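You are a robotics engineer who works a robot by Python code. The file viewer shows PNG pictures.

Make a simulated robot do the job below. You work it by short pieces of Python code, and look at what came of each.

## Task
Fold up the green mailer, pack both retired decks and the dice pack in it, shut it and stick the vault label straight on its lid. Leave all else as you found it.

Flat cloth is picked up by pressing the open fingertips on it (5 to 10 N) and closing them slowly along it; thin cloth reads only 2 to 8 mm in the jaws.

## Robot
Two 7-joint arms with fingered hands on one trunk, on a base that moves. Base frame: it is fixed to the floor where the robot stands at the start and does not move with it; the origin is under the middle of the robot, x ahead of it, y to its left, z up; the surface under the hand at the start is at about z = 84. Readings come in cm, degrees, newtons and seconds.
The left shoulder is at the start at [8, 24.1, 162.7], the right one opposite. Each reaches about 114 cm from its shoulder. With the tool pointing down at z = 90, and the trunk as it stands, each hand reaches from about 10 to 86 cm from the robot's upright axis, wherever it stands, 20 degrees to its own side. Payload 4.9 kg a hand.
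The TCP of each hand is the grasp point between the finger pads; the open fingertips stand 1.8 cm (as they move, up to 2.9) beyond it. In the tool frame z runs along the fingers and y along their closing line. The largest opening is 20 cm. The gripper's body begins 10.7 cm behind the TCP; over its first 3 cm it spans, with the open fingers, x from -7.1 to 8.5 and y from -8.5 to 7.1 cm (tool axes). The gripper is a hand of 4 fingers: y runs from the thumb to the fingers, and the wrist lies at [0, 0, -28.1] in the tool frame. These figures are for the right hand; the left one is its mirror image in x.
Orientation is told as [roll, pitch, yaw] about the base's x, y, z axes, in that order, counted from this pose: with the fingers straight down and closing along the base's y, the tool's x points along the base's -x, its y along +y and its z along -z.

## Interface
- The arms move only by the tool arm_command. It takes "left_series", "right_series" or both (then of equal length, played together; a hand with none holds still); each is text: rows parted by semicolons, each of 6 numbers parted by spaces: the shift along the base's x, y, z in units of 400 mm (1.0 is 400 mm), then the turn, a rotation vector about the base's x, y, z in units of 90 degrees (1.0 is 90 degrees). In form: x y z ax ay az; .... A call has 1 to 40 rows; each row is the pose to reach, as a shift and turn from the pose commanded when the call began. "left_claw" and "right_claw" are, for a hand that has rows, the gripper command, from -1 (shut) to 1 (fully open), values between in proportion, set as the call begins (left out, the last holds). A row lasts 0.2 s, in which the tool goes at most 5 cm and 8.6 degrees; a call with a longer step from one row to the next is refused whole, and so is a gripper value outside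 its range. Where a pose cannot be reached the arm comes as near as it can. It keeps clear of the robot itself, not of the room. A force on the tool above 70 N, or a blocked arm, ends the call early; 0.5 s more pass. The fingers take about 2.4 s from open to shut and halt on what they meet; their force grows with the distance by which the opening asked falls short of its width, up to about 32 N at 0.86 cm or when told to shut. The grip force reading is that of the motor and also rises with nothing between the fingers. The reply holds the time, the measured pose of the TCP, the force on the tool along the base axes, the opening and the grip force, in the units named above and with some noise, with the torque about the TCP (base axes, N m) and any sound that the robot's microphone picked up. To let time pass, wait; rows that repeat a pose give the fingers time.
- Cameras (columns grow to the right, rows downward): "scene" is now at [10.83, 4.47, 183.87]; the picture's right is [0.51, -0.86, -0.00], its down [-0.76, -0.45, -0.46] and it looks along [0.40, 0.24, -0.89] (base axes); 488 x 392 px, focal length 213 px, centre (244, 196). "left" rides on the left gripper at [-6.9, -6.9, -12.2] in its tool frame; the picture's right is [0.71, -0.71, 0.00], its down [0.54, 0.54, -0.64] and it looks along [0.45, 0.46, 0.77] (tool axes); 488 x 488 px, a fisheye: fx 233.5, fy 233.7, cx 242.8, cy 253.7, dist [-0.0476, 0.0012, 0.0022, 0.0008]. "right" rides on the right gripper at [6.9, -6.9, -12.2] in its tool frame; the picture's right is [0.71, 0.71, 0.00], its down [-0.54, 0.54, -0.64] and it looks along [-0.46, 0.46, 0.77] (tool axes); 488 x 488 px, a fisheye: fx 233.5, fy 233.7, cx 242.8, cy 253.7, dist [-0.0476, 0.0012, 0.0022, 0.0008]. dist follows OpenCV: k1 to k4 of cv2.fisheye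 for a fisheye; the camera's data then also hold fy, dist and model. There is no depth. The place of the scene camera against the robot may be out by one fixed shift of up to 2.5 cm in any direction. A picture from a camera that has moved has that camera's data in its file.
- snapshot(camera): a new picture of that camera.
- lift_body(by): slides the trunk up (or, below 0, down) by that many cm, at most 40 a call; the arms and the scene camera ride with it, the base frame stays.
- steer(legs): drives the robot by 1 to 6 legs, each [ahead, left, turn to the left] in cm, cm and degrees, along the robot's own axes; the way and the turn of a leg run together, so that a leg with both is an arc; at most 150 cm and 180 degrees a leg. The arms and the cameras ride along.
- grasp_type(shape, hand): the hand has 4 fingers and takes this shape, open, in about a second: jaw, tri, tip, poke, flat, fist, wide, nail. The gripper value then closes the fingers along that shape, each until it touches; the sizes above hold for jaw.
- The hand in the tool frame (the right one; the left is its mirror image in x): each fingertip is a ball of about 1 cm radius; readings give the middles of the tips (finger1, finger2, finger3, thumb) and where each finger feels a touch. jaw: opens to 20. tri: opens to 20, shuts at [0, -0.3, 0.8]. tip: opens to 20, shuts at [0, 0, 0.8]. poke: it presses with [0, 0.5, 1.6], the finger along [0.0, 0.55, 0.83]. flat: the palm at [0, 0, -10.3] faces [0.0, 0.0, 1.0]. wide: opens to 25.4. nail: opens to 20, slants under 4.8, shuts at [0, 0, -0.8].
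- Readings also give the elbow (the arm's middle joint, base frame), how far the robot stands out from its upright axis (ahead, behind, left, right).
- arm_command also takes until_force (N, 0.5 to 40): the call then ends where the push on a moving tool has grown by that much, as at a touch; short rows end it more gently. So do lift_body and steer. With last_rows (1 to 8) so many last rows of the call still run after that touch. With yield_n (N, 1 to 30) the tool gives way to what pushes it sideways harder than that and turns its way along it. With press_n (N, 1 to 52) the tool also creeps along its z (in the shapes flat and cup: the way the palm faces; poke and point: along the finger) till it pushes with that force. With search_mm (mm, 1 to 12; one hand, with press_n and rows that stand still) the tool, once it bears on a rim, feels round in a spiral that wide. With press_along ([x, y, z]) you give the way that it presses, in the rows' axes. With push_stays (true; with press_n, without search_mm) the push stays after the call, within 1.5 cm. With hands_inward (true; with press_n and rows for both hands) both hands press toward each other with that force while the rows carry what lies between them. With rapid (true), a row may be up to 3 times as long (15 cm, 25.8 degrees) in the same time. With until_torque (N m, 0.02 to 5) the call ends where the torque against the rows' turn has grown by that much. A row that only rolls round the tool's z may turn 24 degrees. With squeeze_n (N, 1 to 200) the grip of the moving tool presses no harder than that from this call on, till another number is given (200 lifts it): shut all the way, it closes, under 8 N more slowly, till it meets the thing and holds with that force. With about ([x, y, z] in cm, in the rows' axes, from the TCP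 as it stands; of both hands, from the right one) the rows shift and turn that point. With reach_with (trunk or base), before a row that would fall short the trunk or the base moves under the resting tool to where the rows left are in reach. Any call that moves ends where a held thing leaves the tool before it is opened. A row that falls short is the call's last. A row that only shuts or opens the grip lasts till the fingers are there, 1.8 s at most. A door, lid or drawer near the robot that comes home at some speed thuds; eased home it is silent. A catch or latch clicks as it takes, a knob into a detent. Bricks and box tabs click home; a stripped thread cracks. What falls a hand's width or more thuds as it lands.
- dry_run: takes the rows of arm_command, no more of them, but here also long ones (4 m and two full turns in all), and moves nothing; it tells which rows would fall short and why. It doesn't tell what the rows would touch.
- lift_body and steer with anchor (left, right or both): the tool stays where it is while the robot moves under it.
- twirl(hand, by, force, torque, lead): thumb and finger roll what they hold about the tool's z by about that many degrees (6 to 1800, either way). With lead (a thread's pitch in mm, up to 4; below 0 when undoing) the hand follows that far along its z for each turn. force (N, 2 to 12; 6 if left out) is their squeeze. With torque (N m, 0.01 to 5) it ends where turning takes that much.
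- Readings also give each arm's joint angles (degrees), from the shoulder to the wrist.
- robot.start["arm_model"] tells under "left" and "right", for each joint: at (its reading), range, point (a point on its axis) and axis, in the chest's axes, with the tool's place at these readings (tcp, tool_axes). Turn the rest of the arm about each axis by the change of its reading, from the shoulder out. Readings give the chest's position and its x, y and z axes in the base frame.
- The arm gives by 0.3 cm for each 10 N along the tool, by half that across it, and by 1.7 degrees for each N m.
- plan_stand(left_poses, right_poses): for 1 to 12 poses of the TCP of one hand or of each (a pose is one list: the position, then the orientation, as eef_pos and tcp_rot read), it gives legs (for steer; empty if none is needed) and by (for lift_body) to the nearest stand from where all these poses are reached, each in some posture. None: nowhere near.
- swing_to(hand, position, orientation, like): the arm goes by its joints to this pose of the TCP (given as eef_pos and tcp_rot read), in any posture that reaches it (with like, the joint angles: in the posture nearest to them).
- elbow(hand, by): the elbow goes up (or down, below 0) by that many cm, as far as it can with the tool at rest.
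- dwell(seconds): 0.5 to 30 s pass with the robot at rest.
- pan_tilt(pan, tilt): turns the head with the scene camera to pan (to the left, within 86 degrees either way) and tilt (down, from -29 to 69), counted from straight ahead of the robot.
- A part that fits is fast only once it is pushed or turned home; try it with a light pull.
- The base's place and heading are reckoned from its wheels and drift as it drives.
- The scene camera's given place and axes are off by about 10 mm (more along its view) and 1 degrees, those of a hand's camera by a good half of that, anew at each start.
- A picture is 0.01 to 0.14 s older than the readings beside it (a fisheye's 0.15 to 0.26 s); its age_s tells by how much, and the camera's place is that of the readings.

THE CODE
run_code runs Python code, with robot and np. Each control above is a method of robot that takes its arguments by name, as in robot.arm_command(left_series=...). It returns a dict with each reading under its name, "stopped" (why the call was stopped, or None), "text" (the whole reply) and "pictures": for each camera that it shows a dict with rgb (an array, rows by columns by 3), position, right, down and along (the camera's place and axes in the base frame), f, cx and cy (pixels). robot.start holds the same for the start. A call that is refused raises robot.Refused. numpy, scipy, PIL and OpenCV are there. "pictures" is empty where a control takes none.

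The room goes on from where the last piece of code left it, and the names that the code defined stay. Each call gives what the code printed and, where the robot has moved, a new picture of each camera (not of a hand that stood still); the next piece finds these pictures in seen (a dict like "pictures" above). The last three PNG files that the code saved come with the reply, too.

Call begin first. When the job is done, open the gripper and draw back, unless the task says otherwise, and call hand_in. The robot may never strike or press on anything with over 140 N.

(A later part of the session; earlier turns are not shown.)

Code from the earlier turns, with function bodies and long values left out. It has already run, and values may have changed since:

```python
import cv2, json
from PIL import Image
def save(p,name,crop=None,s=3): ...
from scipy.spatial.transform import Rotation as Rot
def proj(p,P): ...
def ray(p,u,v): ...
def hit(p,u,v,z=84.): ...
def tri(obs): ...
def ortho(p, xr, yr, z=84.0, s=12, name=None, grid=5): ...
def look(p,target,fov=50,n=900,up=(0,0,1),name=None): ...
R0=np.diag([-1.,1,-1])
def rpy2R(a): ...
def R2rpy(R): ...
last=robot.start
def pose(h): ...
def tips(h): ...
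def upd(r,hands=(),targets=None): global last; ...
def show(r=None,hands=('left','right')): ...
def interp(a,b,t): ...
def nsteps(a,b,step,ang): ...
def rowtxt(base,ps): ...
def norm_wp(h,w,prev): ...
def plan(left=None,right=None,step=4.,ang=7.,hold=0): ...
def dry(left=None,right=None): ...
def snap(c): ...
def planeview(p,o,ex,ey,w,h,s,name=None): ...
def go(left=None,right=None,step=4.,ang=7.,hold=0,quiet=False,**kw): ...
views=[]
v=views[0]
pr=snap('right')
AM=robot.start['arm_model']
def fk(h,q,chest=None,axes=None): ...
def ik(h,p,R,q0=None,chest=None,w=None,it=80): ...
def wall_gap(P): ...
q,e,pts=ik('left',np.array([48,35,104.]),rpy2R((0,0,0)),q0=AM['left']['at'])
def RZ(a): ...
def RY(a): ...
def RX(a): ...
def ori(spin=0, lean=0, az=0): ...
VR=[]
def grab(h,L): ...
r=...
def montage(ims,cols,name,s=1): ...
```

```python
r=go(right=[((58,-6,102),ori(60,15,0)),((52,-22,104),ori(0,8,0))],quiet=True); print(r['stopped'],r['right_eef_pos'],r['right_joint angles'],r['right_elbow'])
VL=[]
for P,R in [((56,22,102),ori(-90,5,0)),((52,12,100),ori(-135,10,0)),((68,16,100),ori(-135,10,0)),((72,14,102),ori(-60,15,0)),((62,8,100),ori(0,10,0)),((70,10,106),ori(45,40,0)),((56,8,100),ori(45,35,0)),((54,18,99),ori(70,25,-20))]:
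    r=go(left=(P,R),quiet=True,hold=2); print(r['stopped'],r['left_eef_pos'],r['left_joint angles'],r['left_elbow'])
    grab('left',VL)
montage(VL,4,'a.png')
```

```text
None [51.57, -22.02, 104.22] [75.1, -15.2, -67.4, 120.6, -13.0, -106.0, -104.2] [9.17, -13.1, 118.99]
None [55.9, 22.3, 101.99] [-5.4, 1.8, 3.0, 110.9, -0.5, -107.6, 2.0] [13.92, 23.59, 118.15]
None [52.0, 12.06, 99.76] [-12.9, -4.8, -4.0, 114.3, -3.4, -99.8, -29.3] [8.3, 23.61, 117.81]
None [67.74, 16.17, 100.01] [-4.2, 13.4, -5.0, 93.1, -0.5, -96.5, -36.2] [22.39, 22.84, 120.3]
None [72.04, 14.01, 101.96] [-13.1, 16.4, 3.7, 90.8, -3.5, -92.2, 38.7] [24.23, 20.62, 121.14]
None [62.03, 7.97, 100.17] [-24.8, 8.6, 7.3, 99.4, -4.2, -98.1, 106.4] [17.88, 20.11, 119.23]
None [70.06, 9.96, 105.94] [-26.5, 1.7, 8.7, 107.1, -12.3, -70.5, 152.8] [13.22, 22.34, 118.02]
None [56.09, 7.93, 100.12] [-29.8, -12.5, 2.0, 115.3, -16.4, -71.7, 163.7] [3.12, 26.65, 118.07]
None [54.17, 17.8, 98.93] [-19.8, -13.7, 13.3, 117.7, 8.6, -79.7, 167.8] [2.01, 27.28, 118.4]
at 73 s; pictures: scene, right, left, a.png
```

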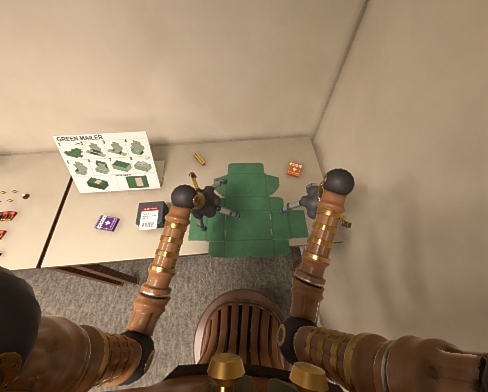

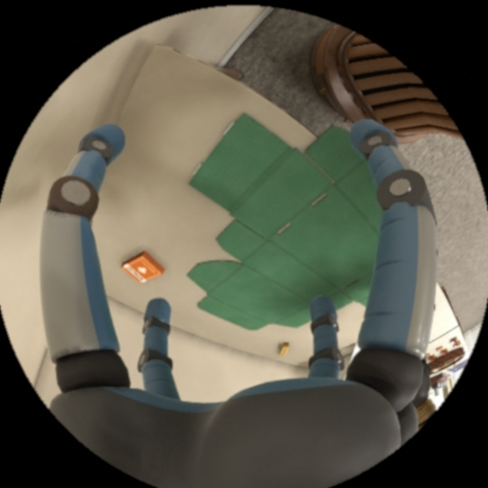

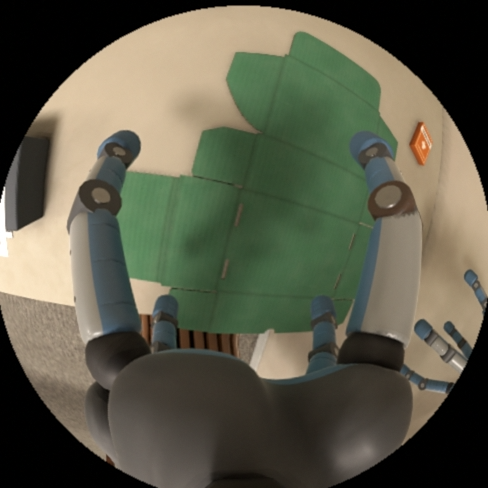

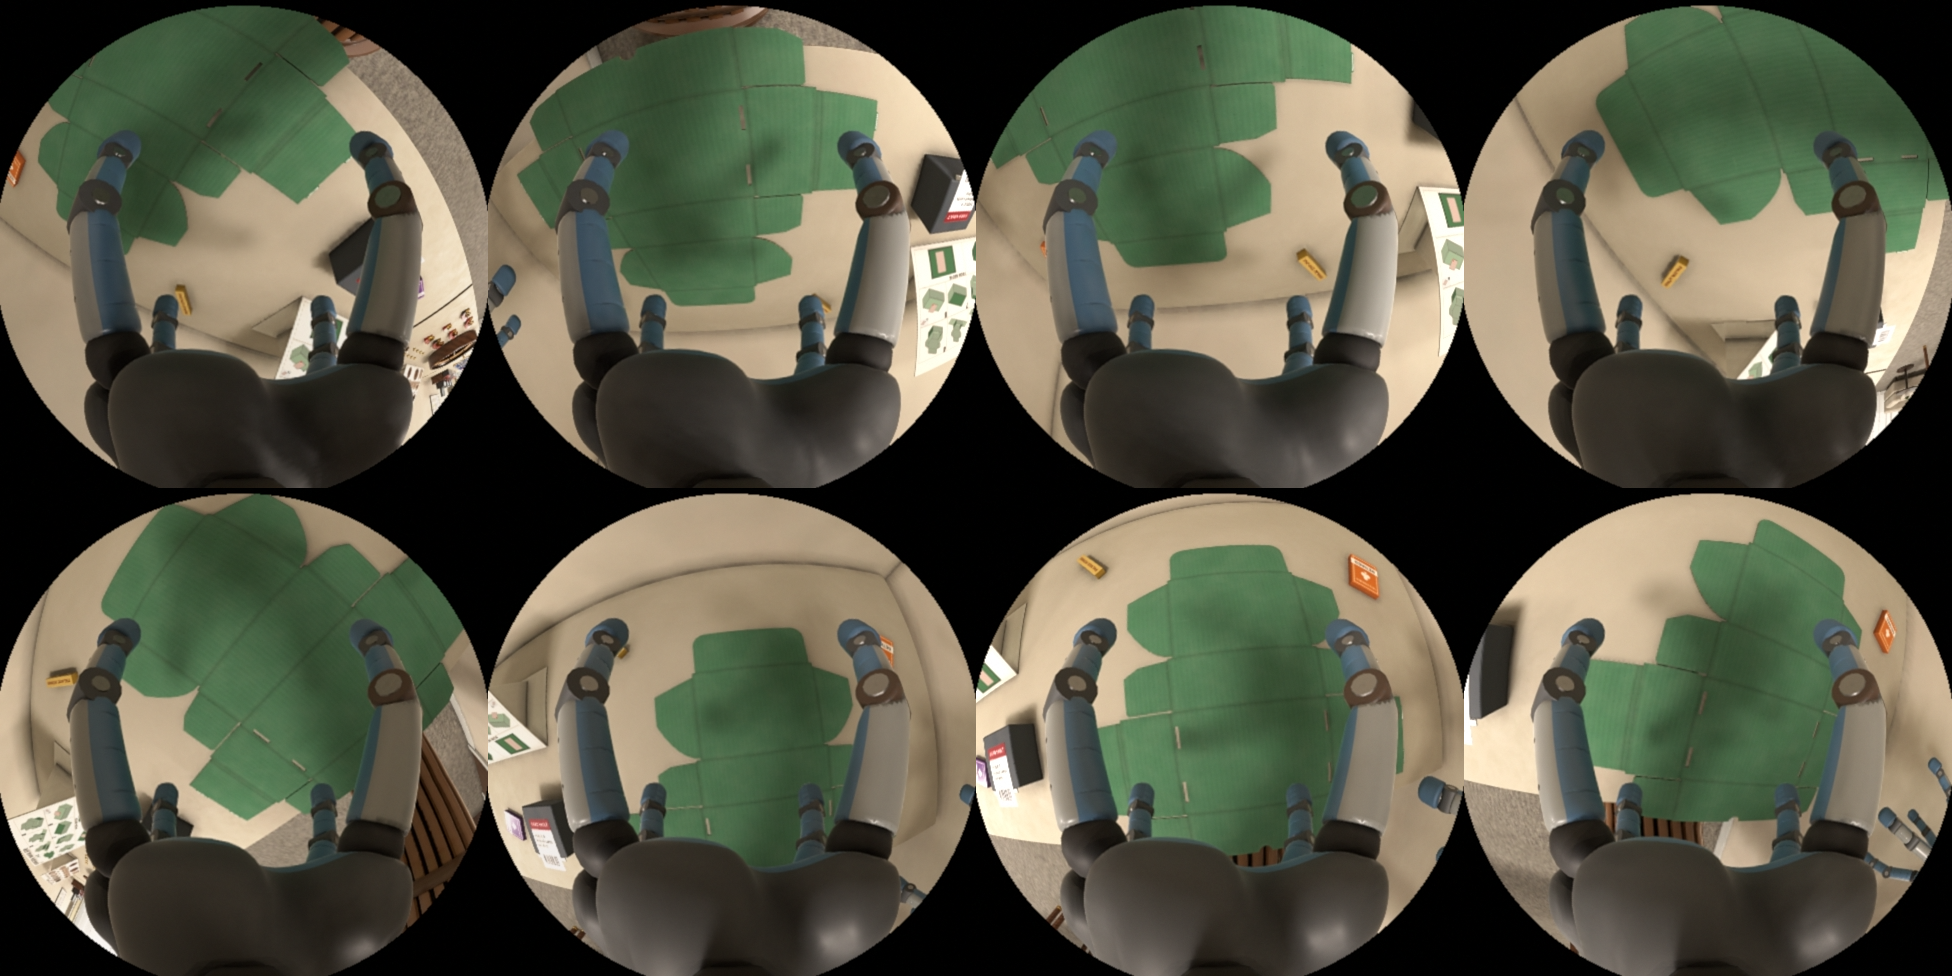

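```python
from scipy import ndimage as ndi
from scipy.optimize import least_squares
def greenness(im):
    f=im.astype(float); return (f[...,1]-f[...,0])/(f.sum(-1)/3+12)
def handmask(V):
    A=np.array([v['rgb'] for v in V]).astype(float)
    g=np.array([greenness(v['rgb']) for v in V]); 
    bluish=np.median(A[...,2]-A[...,0],0)
    m=np.zeros((488,488),np.uint8)
    return A.std(0).mean(-1)
HM={}
polys={'right':[[(40,210),(48,185),(78,160),(80,135),(100,120),(122,122),(128,140),(115,165),(103,190),(98,215),(112,280),(124,350),(132,375),(140,375),(140,320),(148,296),(168,294),(174,320),(176,390),(215,398),(260,380),(306,374),(306,300),(320,292),(336,298),(344,345),(360,290),(375,215),(368,175),(348,140),(352,120),(375,116),(400,140),(425,175),(440,220),(440,300),(430,380),(440,420),(300,488),(180,488),(40,420),(50,360),(38,280)]],
'left':[[(66,220),(78,185),(95,160),(96,140),(115,127),(138,130),(144,148),(130,172),(122,210),(135,280),(146,335),(152,305),(166,292),(182,300),(180,345),(240,355),(262,376),(305,372),(308,300),(320,292),(336,298),(340,335),(358,280),(368,210),(362,175),(347,150),(352,130),(375,128),(398,155),(420,195),(425,260),(412,345),(418,420),(300,488),(180,488),(80,420),(80,340),(68,280)]]}
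yy,xx=np.mgrid[:488,:488]
for h in polys:
    m=np.zeros((488,488),np.uint8); cv2.fillPoly(m,[np.array(polys[h][0],np.int32)],1)
    m=cv2.dilate(m,np.ones((7,7),np.uint8))>0
    HM[h]=m|(np.hypot(xx-243,yy-253.7)>240)|(yy>400)
def prep(v):
    g=greenness(v['rgb']); m=g>0.17
    m=ndi.binary_closing(m,iterations=3); m=ndi.binary_opening(m,iterations=1)
    gs=cv2.resize(ndi.gaussian_filter(m.astype(float),1.0),None,fx=1,fy=1)
    sd=ndi.distance_transform_edt(~m)-ndi.distance_transform_edt(m); sd=np.where(m,sd+.5,sd-.5)
    v['sd']=ndi.gaussian_filter(sd,1.0)
    e=(m&~ndi.binary_erosion(m))&~ndi.binary_dilation(HM[v['hand']],iterations=2)
    pts=np.argwhere(e)[::4][:,::-1].astype(float)
    gy,gx=np.gradient(v['sd']); s=v['sd'][pts[:,1].astype(int),pts[:,0].astype(int)]
    n=np.stack([gx[pts[:,1].astype(int),pts[:,0].astype(int)],gy[pts[:,1].astype(int),pts[:,0].astype(int)]],1); n/=np.linalg.norm(n,axis=1)[:,None]+1e-9
    pts=pts-n*s[:,None]
    c=dict(v,position=np.zeros(3),right=np.eye(3)[0],down=np.eye(3)[1],along=np.eye(3)[2])
    v['dirs']=np.array([ray(c,*p) for p in pts])
for v in VR+VL: prep(v)
def corr(v,x):
    M=np.array([v['right'],v['down'],v['along']]).T
    M2=M@Rot.from_rotvec(np.radians(x[3:6])).as_matrix()
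    d=dict(v); d['position']=v['position']+M@x[:3]; d['right'],d['down'],d['along']=M2.T; return d
ALL=VR+VL
def res(x,sel=None):
    C=[corr(v,x[:6] if v['hand']=='right' else x[6:12]) for v in ALL]; out=[]; s=[]
    k=0
    for i,a in enumerate(C):
        D=a['dirs']@np.array([a['right'],a['down'],a['along']]); t=(x[12]-a['position'][2])/D[:,2]; P=a['position']+D*t[:,None]
        for j,b in enumerate(C):
            if i==j: continue
            uv=proj(b,P)+0
            if sel is None:
                ok=(uv.min(1)>0)&(uv.max(1)<487); u=np.clip(uv,0,487).astype(int)
                ok&=~ndi.binary_dilation(HM[b['hand']],iterations=4)[u[:,1],u[:,0]]&(t<55)&(np.linalg.norm(P-b['position'],axis=1)<55)&(np.abs(b['sd'][u[:,1],u[:,0]])<12)
                s.append(ok)
            else: ok=sel[k]; k+=1
            out.append(ndi.map_coordinates(b['sd'],[uv[ok,1],uv[ok,0]],order=1))
    return np.concatenate(out),s
x=np.r_[np.zeros(12),84.2]
for it in range(2):
    r0,sel=res(x); print(len(r0),np.median(np.abs(r0)))
    so=least_squares(lambda x:np.r_[res(x,sel)[0],x[:12]*1.0],x,loss='soft_l1',f_scale=0.7,diff_step=None,max_nfev=12); x=so.x
    print(np.round(x,2),np.median(np.abs(so.fun)))
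CAL={'right':x[:6],'left':x[6:12]}; ZT=x[12]
```

```text
20264 2.759761285006636
[ 3.400e-01 -1.400e-01  3.000e-02  9.000e-02  2.400e-01  5.800e-01
 -6.000e-02 -6.000e-02 -1.290e+00  2.600e-01 -2.700e-01 -2.600e-01
  8.399e+01] 0.4400877272937851
20664 0.44595394298648494
[ 3.500e-01 -1.500e-01  4.000e-02  8.000e-02  2.200e-01  5.900e-01
 -6.000e-02 -6.000e-02 -1.300e+00  2.700e-01 -2.900e-01 -2.500e-01
  8.399e+01] 0.4450774550115668
at 73 s; pictures: none, as the robot has not moved
```

```python
np.set_printoptions(suppress=True,precision=2,linewidth=150)
def cal(p,h):
    d=corr(p,CAL[h]); d['hand']=h; return d
def snap(c):
    p=robot.snapshot(camera=c)['pictures'][c]
    return cal(p,c) if c in CAL else p
class Fr:
    def __init__(s,x,y,a): s.o=np.array([x,y,0.]); s.a=a; s.R=RZ(a)
    def w(s,*P):
        P=np.array(P[0] if len(P)==1 else P,float); return s.o+P@s.R.T+np.array([0,0,84.])
    def l(s,P): return (np.array(P,float)-s.o-np.array([0,0,84.]))@s.R
def mosaic(V,F,ur,vr,z=0.1,s=20,name=None,grid=2,pw=6):
    us=np.arange(ur[1],ur[0],-1/s); vs=np.arange(vr[1],vr[0],-1/s)
    Y,X=np.meshgrid(vs,us); P=F.w(np.stack([X,Y,np.full_like(X,z)],-1))
    acc=np.zeros(P.shape); W=np.zeros(P.shape[:2])+1e-30
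    for v in V:
        uv=proj(v,P).astype(np.float32)
        im=cv2.remap(v['rgb'],uv[...,0],uv[...,1],cv2.INTER_CUBIC).astype(float)
        ok=cv2.remap((~HM[v['hand']]).astype(np.float32),uv[...,0],uv[...,1],cv2.INTER_LINEAR) if len(V)>1 else 1
        w=ok*(25/np.linalg.norm(P-v['position'],axis=-1))**pw
        acc+=im*w[...,None]; W+=w
    im=np.clip(acc/W[...,None],0,255).astype(np.uint8)
    if grid:
        ov=im.copy()
        for x in np.arange(np.ceil(ur[0]/grid)*grid,ur[1],grid):
            r=int(round((ur[1]-x)*s)); cv2.line(ov,(0,r),(im.shape[1],r),(255,255,255),1)
        for y in np.arange(np.ceil(vr[0]/grid)*grid,vr[1],grid):
            c=int(round((vr[1]-y)*s)); cv2.line(ov,(c,0),(c,im.shape[0]),(255,255,255),1)
        im=cv2.addWeighted(ov,0.2,im,0.8,0)
        for x in np.arange(np.ceil(ur[0]/grid)*grid,ur[1],grid): cv2.putText(im,'%g'%x,(2,int(round((ur[1]-x)*s))+4),0,0.42,(255,0,0),1)
        for y in np.arange(np.ceil(vr[0]/grid)*grid,vr[1],grid): cv2.putText(im,'%g'%y,(int(round((vr[1]-y)*s))-8,12),0,0.42,(255,0,0),1)
    if name: Image.fromarray(im).save(name)
    return im
VC=[cal(v,v['hand']) for v in ALL]
B=Fr(53,2.3,7)
im=mosaic(VC,B,(-18,42),(-33,33),s=22,name='a.png')
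```

```text
at 73 s; pictures: a.png
```

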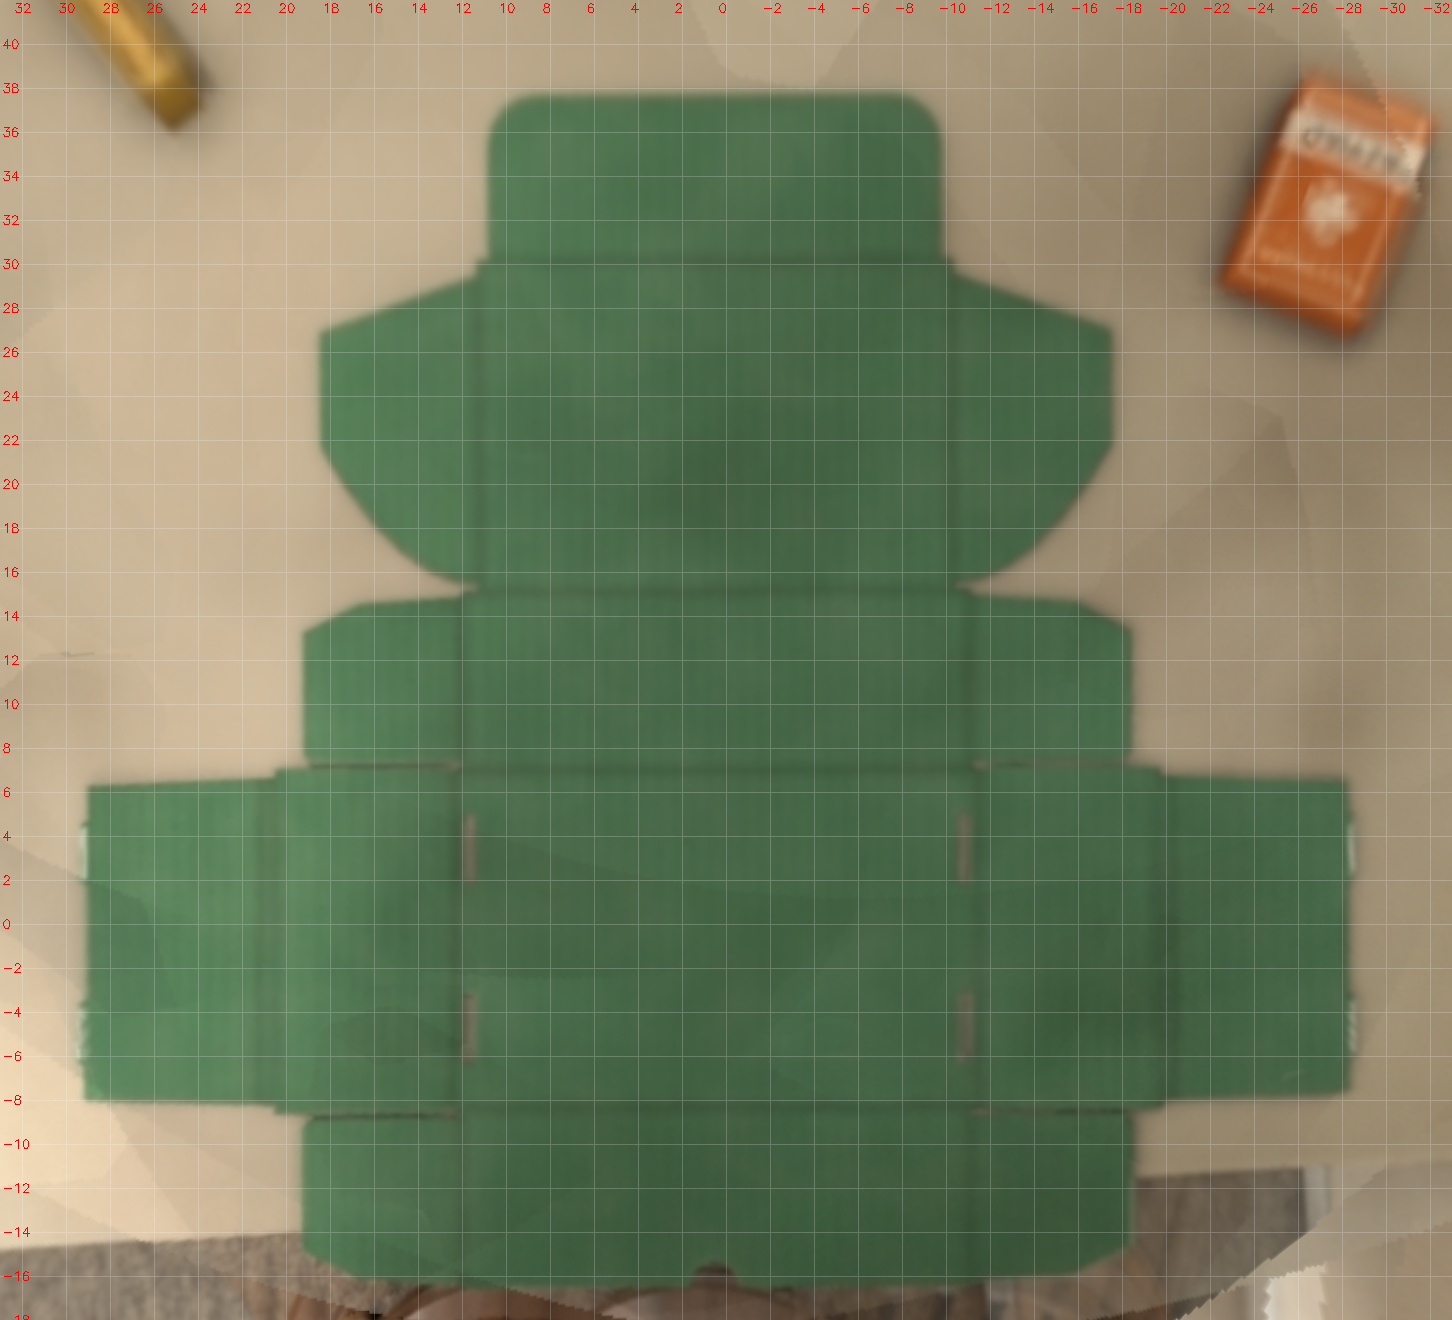

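```python
o=B.w(-0.65,0.4,0); B=Fr(o[0],o[1],7.25); print(B.o)
def shape(h,s):
    r=robot.grasp_type(shape=s,hand=h); upd(r); return r
def claw(h,c,n=3,**kw):
    r=go(**{h:(None,None)},hold=n,quiet=True,**{h+'_claw':c},**kw); return r
go(left=[((54,24,104),ori(0,20,-90)),((56,17,103),ori(-45,80,-90))],quiet=True); print(last['left_joint angles'],last['left_elbow'])
go(right=((56,-6,103),ori(0,0,0)),quiet=True); show()
ims=[]; SH={}
for s,c in[('jaw',1),('jaw',-1),('poke',None),('nail',-0.6),('nail',-1),('tip',-1),('flat',None),('fist',None),('tri',-1)]:
    if last['right_shape']!=s: shape('right',s)
    if c is not None: claw('right',c,n=10)
    p=snap('left'); SH[(s,c)]=(p,pose('right'),last['right_fingertips'],snap('right'))
    print(s,c,last['right_gripper_width'],last['right_fingertips'])
    ims.append(planeview(p,(70,-6,120),np.array([-1.,0,0]),np.array([0,0,-1.]),28,22,18))
montage(ims,3,'a.png')
montage([SH[k][3] for k in SH],3,'b.png')
```

```text
[52.31  2.62  0.  ]
[6.0, 10.8, 22.0, 69.6, 70.3, -113.9, 28.9] [19.97, 26.87, 119.24]
t 81.4 stopped: None
  left [55.96, 17.03, 102.89] [-76.5, -44.1, -9.4] F [0.3, 0.1, -0.6] T [-0.02, 0.03, 0.0] w 19.99 ff 0.0
  right [55.86, -5.84, 102.9] [-0.1, 0.0, 0.1] F [1.0, -0.4, -0.5] T [-0.02, -0.04, 0.02] w 20.01 ff 0.0
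  > right joints allow a turn about the tool's z of: [290.0, -80.0]
jaw 1 20.01 [[10.89, 0.09, 0.73], [0.03, 10.83, 0.81], [-10.93, 0.07, 0.85], [0.04, -11.01, 0.78]]
jaw -1 0.0 [[0.96, 0.01, 0.82], [0.09, 0.89, 0.92], [-0.83, -0.02, 0.82], [-0.06, -0.96, 0.9]]
poke None 0.0 [[3.21, 0.06, -3.4], [0.02, 3.18, -3.71], [-3.19, 0.0, -3.43], [-0.01, 0.21, 0.78]]
nail -0.6 3.93 [[14.4, 0.04, -1.17], [-0.03, 2.98, -0.76], [-14.31, 0.02, -1.19], [0.02, -2.9, -0.83]]
nail -1 0.01 [[12.57, 0.01, 0.23], [-0.07, 0.6, -0.96], [-11.67, 0.05, 0.64], [0.02, -0.61, -0.88]]
tip -1 0.0 [[14.5, 0.0, -1.18], [0.01, 0.62, 0.81], [-14.46, -0.01, -1.23], [0.05, -0.91, 0.78]]
flat None 0.0 [[3.98, 0.49, 2.06], [-0.09, 3.09, 1.76], [-3.96, 0.43, 2.0], [0.03, 2.24, -0.55]]
fist None 0.0 [[0.62, -0.82, -0.57], [-0.21, 0.21, -0.47], [-0.52, -1.16, -0.63], [0.0, 0.08, -2.23]]
tri -1 0.0 [[1.05, 0.01, 0.93], [0.02, 1.05, 1.03], [-1.03, 0.04, 1.02], [-0.03, -1.03, 0.83]]
at 122 s; pictures: scene, right, left, a.png, b.png
```

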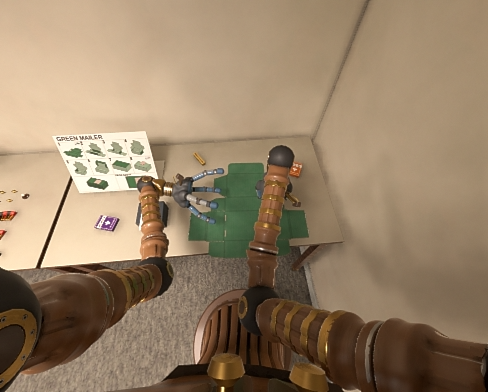

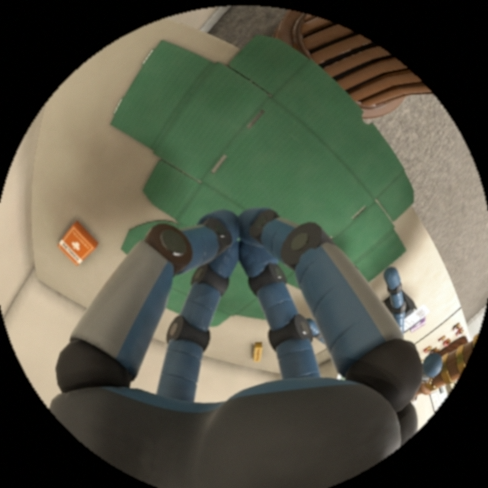

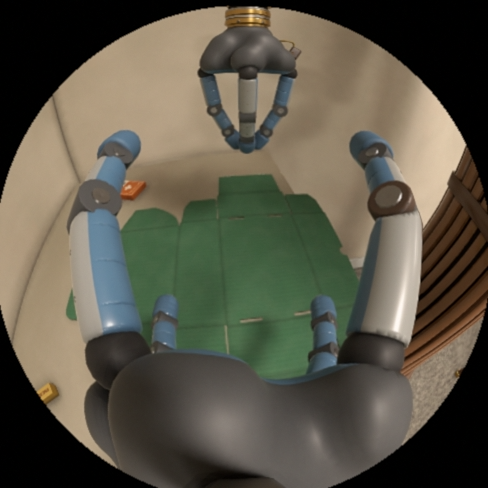

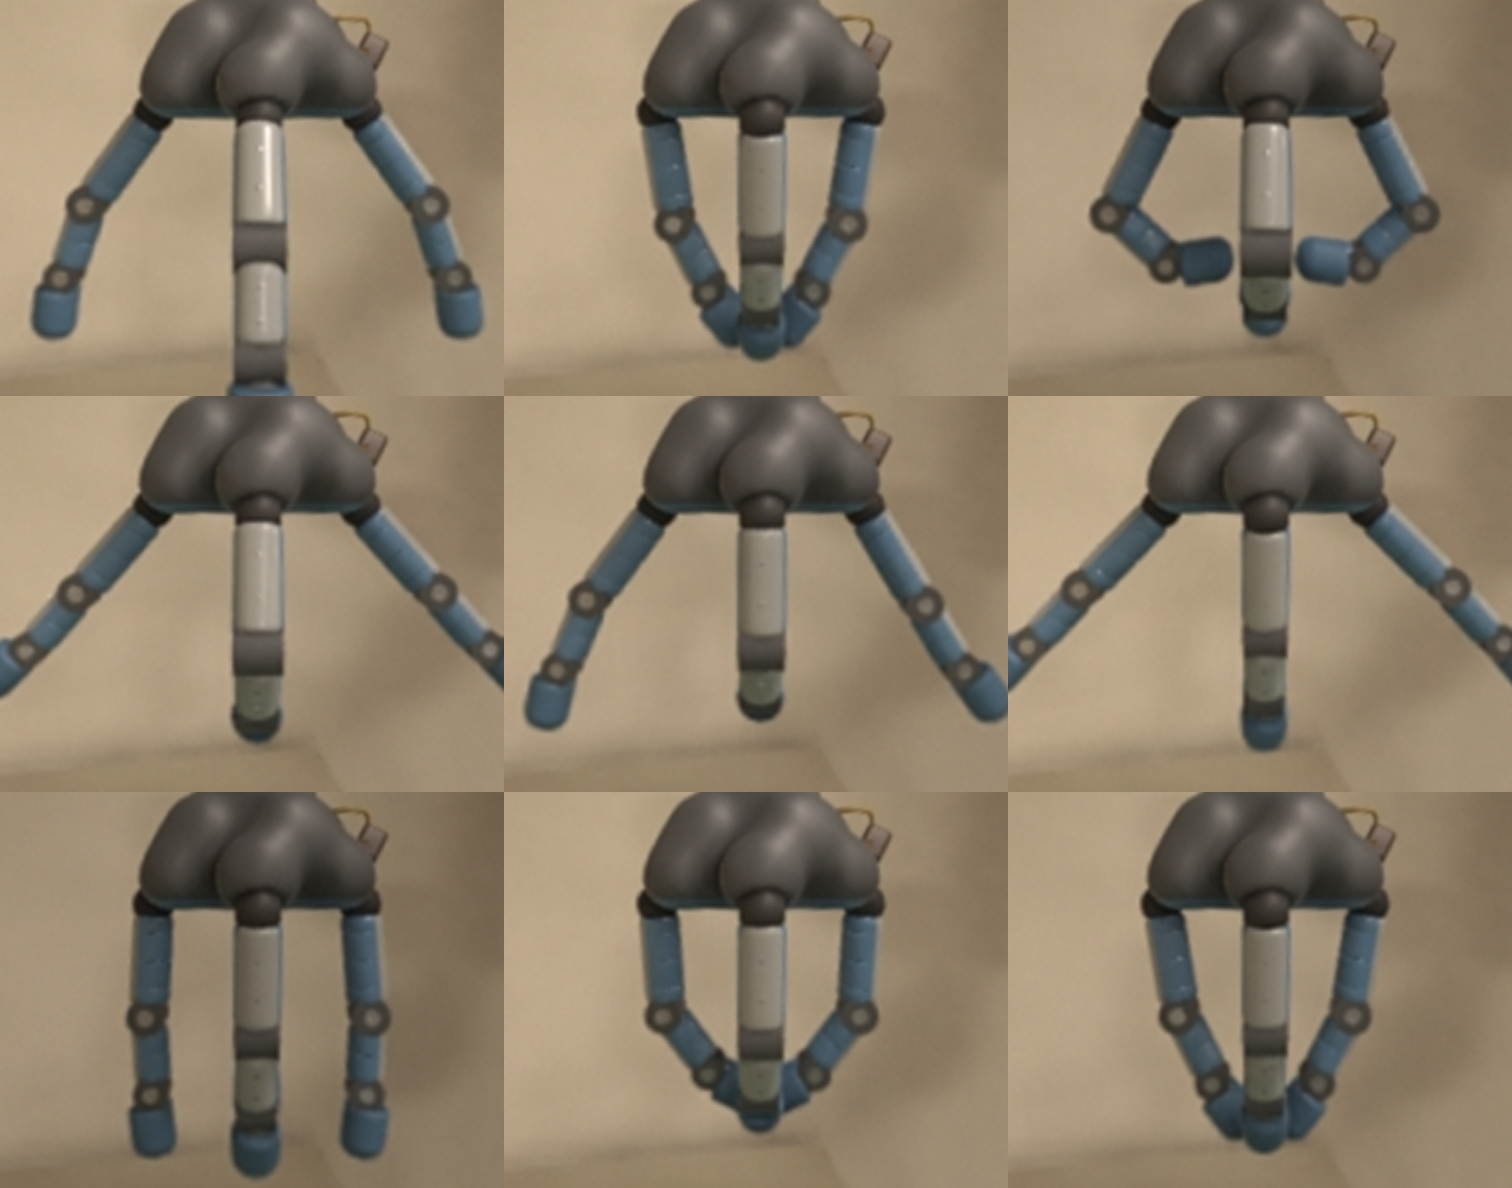

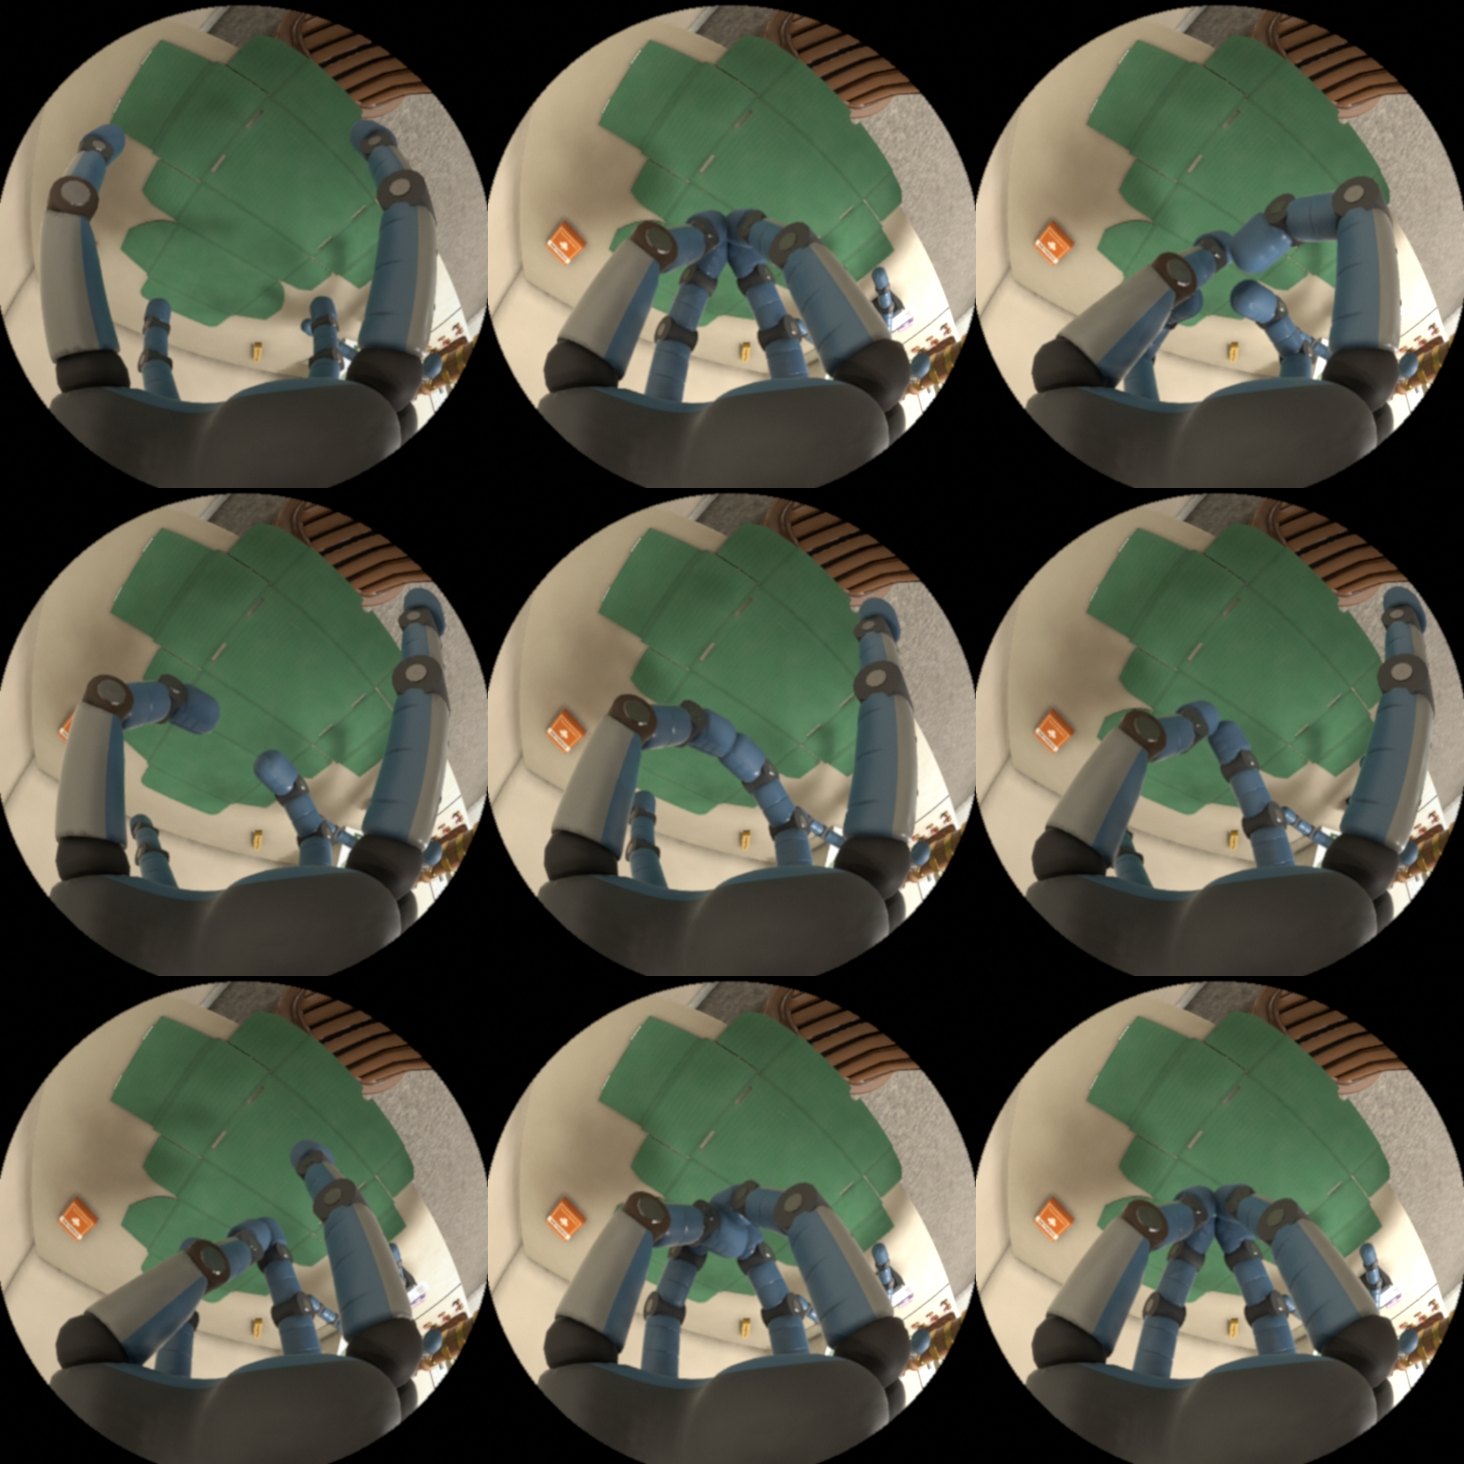

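```python
go(right=((56,1,104),ori(-90,0,0)),quiet=True)
ims=[]
for s,c in[('nail',-0.55),('nail',-0.85),('nail',0.2),('tip',-0.7),('poke',None),('flat',None)]:
    if last['right_shape']!=s:
        go(right=((56,-4,104),None),quiet=True)
        shape('right',s)
    if c is not None: claw('right',c,n=10)
    else: upd(robot.dwell(seconds=2))
    if c is not None and c>0: go(right=((56,-2,104),None),quiet=True)
    else: go(right=((56,0,104),None),quiet=True,hold=2)
    p=snap('left'); SH[(s,c,'side')]=(p,pose('right'),last['right_fingertips'],snap('right'))
    print(s,c,last['right_gripper_width'],last['right_fingertips'])
    t=pose('right')[0]
    ims.append(planeview(p,t+np.array([12,0,14]),np.array([-1.,0,0]),np.array([0,0,-1.]),24,18,22))
montage(ims,3,'a.png')
```

```text
nail -0.55 4.36 [[14.53, -0.01, -1.38], [-0.03, 3.26, -0.79], [-14.58, -0.06, -1.35], [0.0, -3.21, -0.77]]
nail -0.85 1.5 [[14.64, -0.01, -1.32], [-0.08, 1.7, -0.79], [-13.78, 0.04, -0.63], [-0.05, -1.72, -0.82]]
nail 0.2 11.91 [[14.64, -0.01, -1.32], [0.06, 6.94, 0.81], [-13.78, 0.04, -0.63], [0.03, -6.81, 0.81]]
tip -0.7 3.03 [[14.64, -0.01, -1.32], [-0.02, 2.39, 0.69], [-14.57, -0.09, -1.39], [-0.04, -2.49, 0.85]]
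poke None 0.0 [[3.45, -0.1, -3.79], [0.09, 3.48, -3.85], [-3.51, -0.03, -3.79], [-0.03, 0.0, 0.81]]
flat None 0.0 [[3.26, 0.61, 1.89], [-0.11, 3.57, 1.84], [-3.14, 0.36, 1.89], [-0.03, 2.8, -0.94]]
at 159 s; pictures: scene, right, a.png
```

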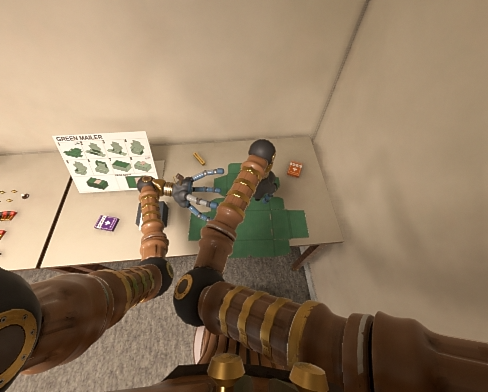

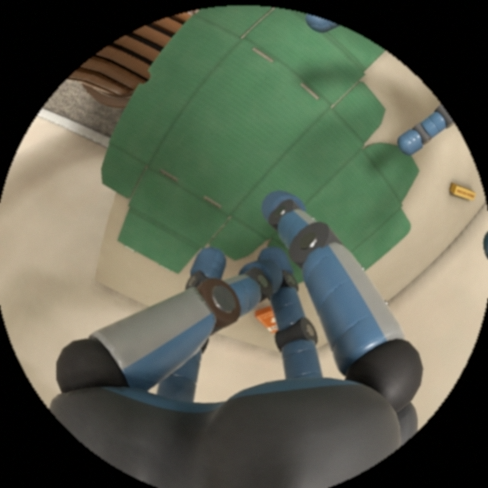

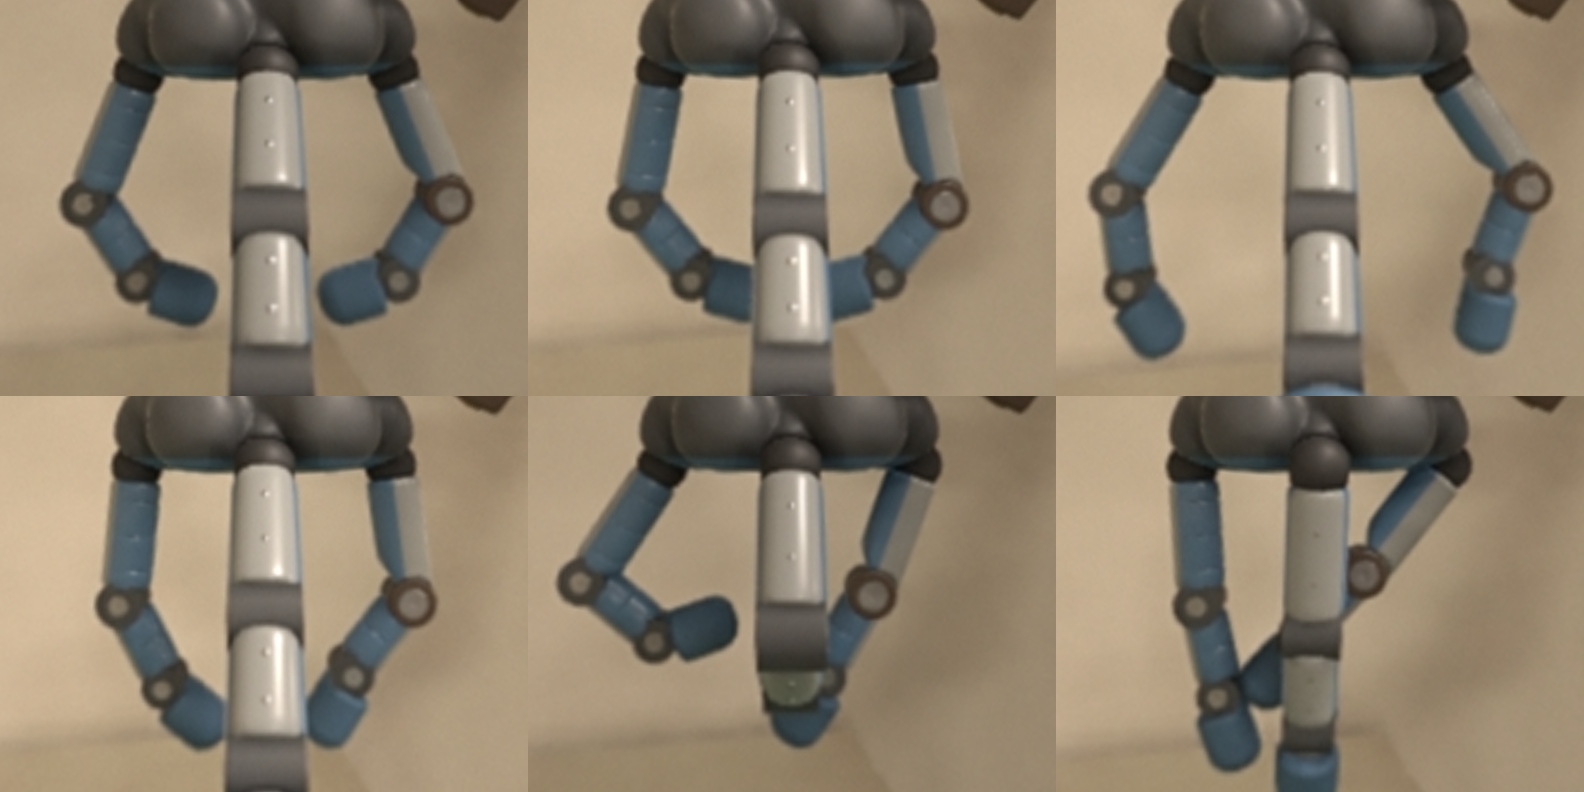

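```python
TH=0.1
def mir(poly): return [(u,-v) for u,v in poly]
ear=[(7.95,11.6),(8.05,18.3),(8.5,18.8),(14.0,18.8),(15.25,16.3),(15.55,11.6)]
earf=[(-u,v) for u,v in ear]
dust=[(16.1,10.65),(16.5,12.4),(17.9,14.4),(20,16.3),(22.4,18),(27.6,18),(30.1,10.85),(30.1,10.65)]
outer=[(-7.8,11.85),(-7.8,20.1),(7.8,20.1),(7.8,11.85)]; spine=[(-7.4,20.1),(-7.4,20.8),(7.4,20.8),(7.4,20.1)]; inner=[(-7.4,20.8),(-7.15,28.7),(7.15,28.7),(7.4,20.8)]
# name: parent, hinge point, outward direction, polygon
PAN={'base':(None,None,None,[(-7.7,-11.85),(-7.7,11.85),(7.7,11.85),(7.7,-11.85)]),
'F':('base',(-7.7,0),(-1,0),[(-7.7,-11.6),(-15.8,-11.6),(-15.8,11.6),(-7.7,11.6)]),
'K':('base',(7.7,0),(1,0),[(7.7,-11.6),(15.8,-11.6),(15.8,11.6),(7.7,11.6)]),
'FL':('F',(0,11.6),(0,1),earf),'FR':('F',(0,-11.6),(0,-1),mir(earf)),'KL':('K',(0,11.6),(0,1),ear),'KR':('K',(0,-11.6),(0,-1),mir(ear)),
'OL':('base',(0,11.85),(0,1),outer),'OR':('base',(0,-11.85),(0,-1),mir(outer)),
'SL':('OL',(0,20.1),(0,1),spine),'SR':('OR',(0,-20.1),(0,-1),mir(spine)),
'IL':('SL',(0,20.8),(0,1),inner),'IR':('SR',(0,-20.8),(0,-1),mir(inner)),
'lid':('K',(15.8,0),(1,0),[(15.8,-10.85),(30.9,-10.85),(30.9,10.85),(15.8,10.85)]),
'DL':('lid',(0,10.65),(0,1),dust),'DR':('lid',(0,-10.65),(0,-1),mir(dust)),
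'T':('lid',(30.9,0),(1,0),[(30.9,-10.3),(36.4,-10.3),(37.8,-9.7),(38.4,-8.3),(38.4,8.3),(37.8,9.7),(36.4,10.3),(30.9,10.3)])}
A={k:0. for k in PAN}
def ptf(A):
    T={}
    for k,(par,hp,d,poly) in PAN.items():
        if par is None: T[k]=(np.eye(3),np.zeros(3)); continue
        ax=np.cross([d[0],d[1],0],[0,0,1]); Rk=Rot.from_rotvec(ax*np.radians(A.get(k,0))).as_matrix(); p=np.array([hp[0],hp[1],TH])
        Rp,tp=T[par]; T[k]=(Rp@Rk,Rp@(p-Rk@p)+tp)
    return T
def ppt(k,u,v,off=0,A_=None):
    R,t=ptf(A_ or A)[k]; return R@np.array([u,v,TH+off])+t
def polys3(A_=None):
    T=ptf(A_ or A); return {k:np.array([[u,v,TH] for u,v in PAN[k][3]])@T[k][0].T+T[k][1] for k in PAN}
def overlay(p,name=None,A_=None,F=None,s=2.5,crop=None,only=None,extra=None):
    F=F or B
    im=cv2.resize(p['rgb'],None,fx=s,fy=s,interpolation=cv2.INTER_CUBIC).copy(); ov=im.copy()
    for k,P in polys3(A_).items():
        if only is not None and k not in only: continue
        for a,b in zip(P,np.roll(P,-1,0)):
            uv=proj(p,F.w(a+(b-a)*np.linspace(0,1,12)[:,None]))
            uv=uv[(uv>-500).all(1)]
            if len(uv)>1: cv2.polylines(ov,[np.round(((uv+0.5)*s-0.5)*8).astype(np.int32)],False,(255,40,40),1,cv2.LINE_AA,3)
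    if extra is not None:
        for uv in proj(p,np.array(extra)): cv2.circle(ov,tuple(int(round(x)) for x in (uv+.5)*s-.5),3,(255,255,0),-1)
    im=cv2.addWeighted(ov,0.7,im,0.3,0)
    if crop: im=im[int(crop[1]*s):int(crop[3]*s),int(crop[0]*s):int(crop[2]*s)]
    if name: Image.fromarray(im).save(name)
    return im
def finger2d(rt,zt,da):
    j1=np.array([5.8,-10.8]); tip=np.array([rt,zt]); j3=tip-2.65*np.array([-np.sin(np.radians(da)),np.cos(np.radians(da))])
    d=j3-j1; L=np.linalg.norm(d); a=min((6.35**2-4.3**2+L*L)/(2*L),6.35); hh=np.sqrt(max(6.35**2-a*a,0)); e=d/L
    j2=j1+a*e+hh*np.array([e[1],-e[0]]); return [j1,j2,j3,tip]
def handsph(h,shp='jaw',w=0.):
    # spheres (x,y,z,r,id) in the tool frame
    dirs=[(1,0),(0,1),(-1,0),(0,-1)]
    da=52 if w<=12 else 52*(20-w)/8
    pin=finger2d(w/2+0.95,0.82,da); spl=finger2d(14.5,-1.25,-45)
    if shp=='jaw': Fs=[pin]*4
    elif shp=='tip': Fs=[spl,pin,spl,pin]
    elif shp=='nail': n=finger2d(w/2+0.95,-0.8,75) if w<4.8 else pin; Fs=[spl,n,spl,n]
    elif shp=='poke': c=finger2d(3.4,-3.75,105); Fs=[c,c,c,finger2d(0,0.8,33)]
    S=[]
    for i,(d,f) in enumerate(zip(dirs,Fs)):
        for li,(a,b,r) in enumerate(zip(f[:-1],f[1:],(1.15,1.05,1.05))):
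            for t in np.linspace(0,1,7 if li==0 else 5):
                q=a+(b-a)*t; S.append([d[0]*q[0],d[1]*q[0],q[1],r,i*10+li+t*0.9])
        S.append([d[0]*4,d[1]*4,-13.3,2.9,50])
    S+= [[0,0,-15,4.7,50],[0,0,-19,3.5,51],[0,0,-23,3.5,51],[0,0,-28,4.5,52],[6.5*(1 if h=='right' else -1),-6.5,-13.5,1.8,60]]
    return np.array(S)
def sphw(S,P,R): return np.c_[P+S[:,:3]@R.T,S[:,3:]]
def polydist(Q,poly):
    poly=np.array(poly); a=poly; b=np.roll(poly,-1,0); d=b-a
    t=np.clip(((Q[:,None,:2]-a)*d).sum(-1)/(d*d).sum(-1),0,1); e=np.linalg.norm(Q[:,None,:2]-a-t[...,None]*d,axis=-1).min(1)
    cr=d[:,0]*(Q[:,None,1]-a[:,1])-d[:,1]*(Q[:,None,0]-a[:,0]); ins=(cr>=-1e-9).all(1)|(cr<=1e-9).all(1)
    return np.hypot(np.where(ins,0,e),Q[:,2]-TH)
def gaps(Sw,A_=None,F=None,only=None):
    F=F or B; T=ptf(A_ or A); L=F.l(Sw[:,:3]); out={}
    for k in (only or PAN):
        Q=(L-T[k][1])@T[k][0]; d=polydist(Q,PAN[k][3])-Sw[:,3]-TH; i=d.argmin(); out[k]=(round(float(d[i]),2),round(float(Sw[i,4]),1),np.round(Q[i],1).tolist())
    return out
def near(Sw,A_=None,lim=1.5,F=None): return {k:v for k,v in gaps(Sw,A_,F).items() if v[0]<lim}
def hh(S1,S2): return float((np.linalg.norm(S1[:,None,:3]-S2[None,:,:3],axis=-1)-S1[:,None,3]-S2[None,:,3]).min())
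shape('right','jaw')
pl=snap('left'); pr=snap('right'); ps=snap('scene')
overlay(pl,'a.png',s=2,extra=sphw(handsph('right','jaw',20),*pose('right'))[:,:3]); overlay(pr,'b.png',s=2); overlay(ps,'c.png',s=5,crop=(170,140,330,280));
```

```text
at 160 s; pictures: scene, right, a.png, b.png, c.png
```

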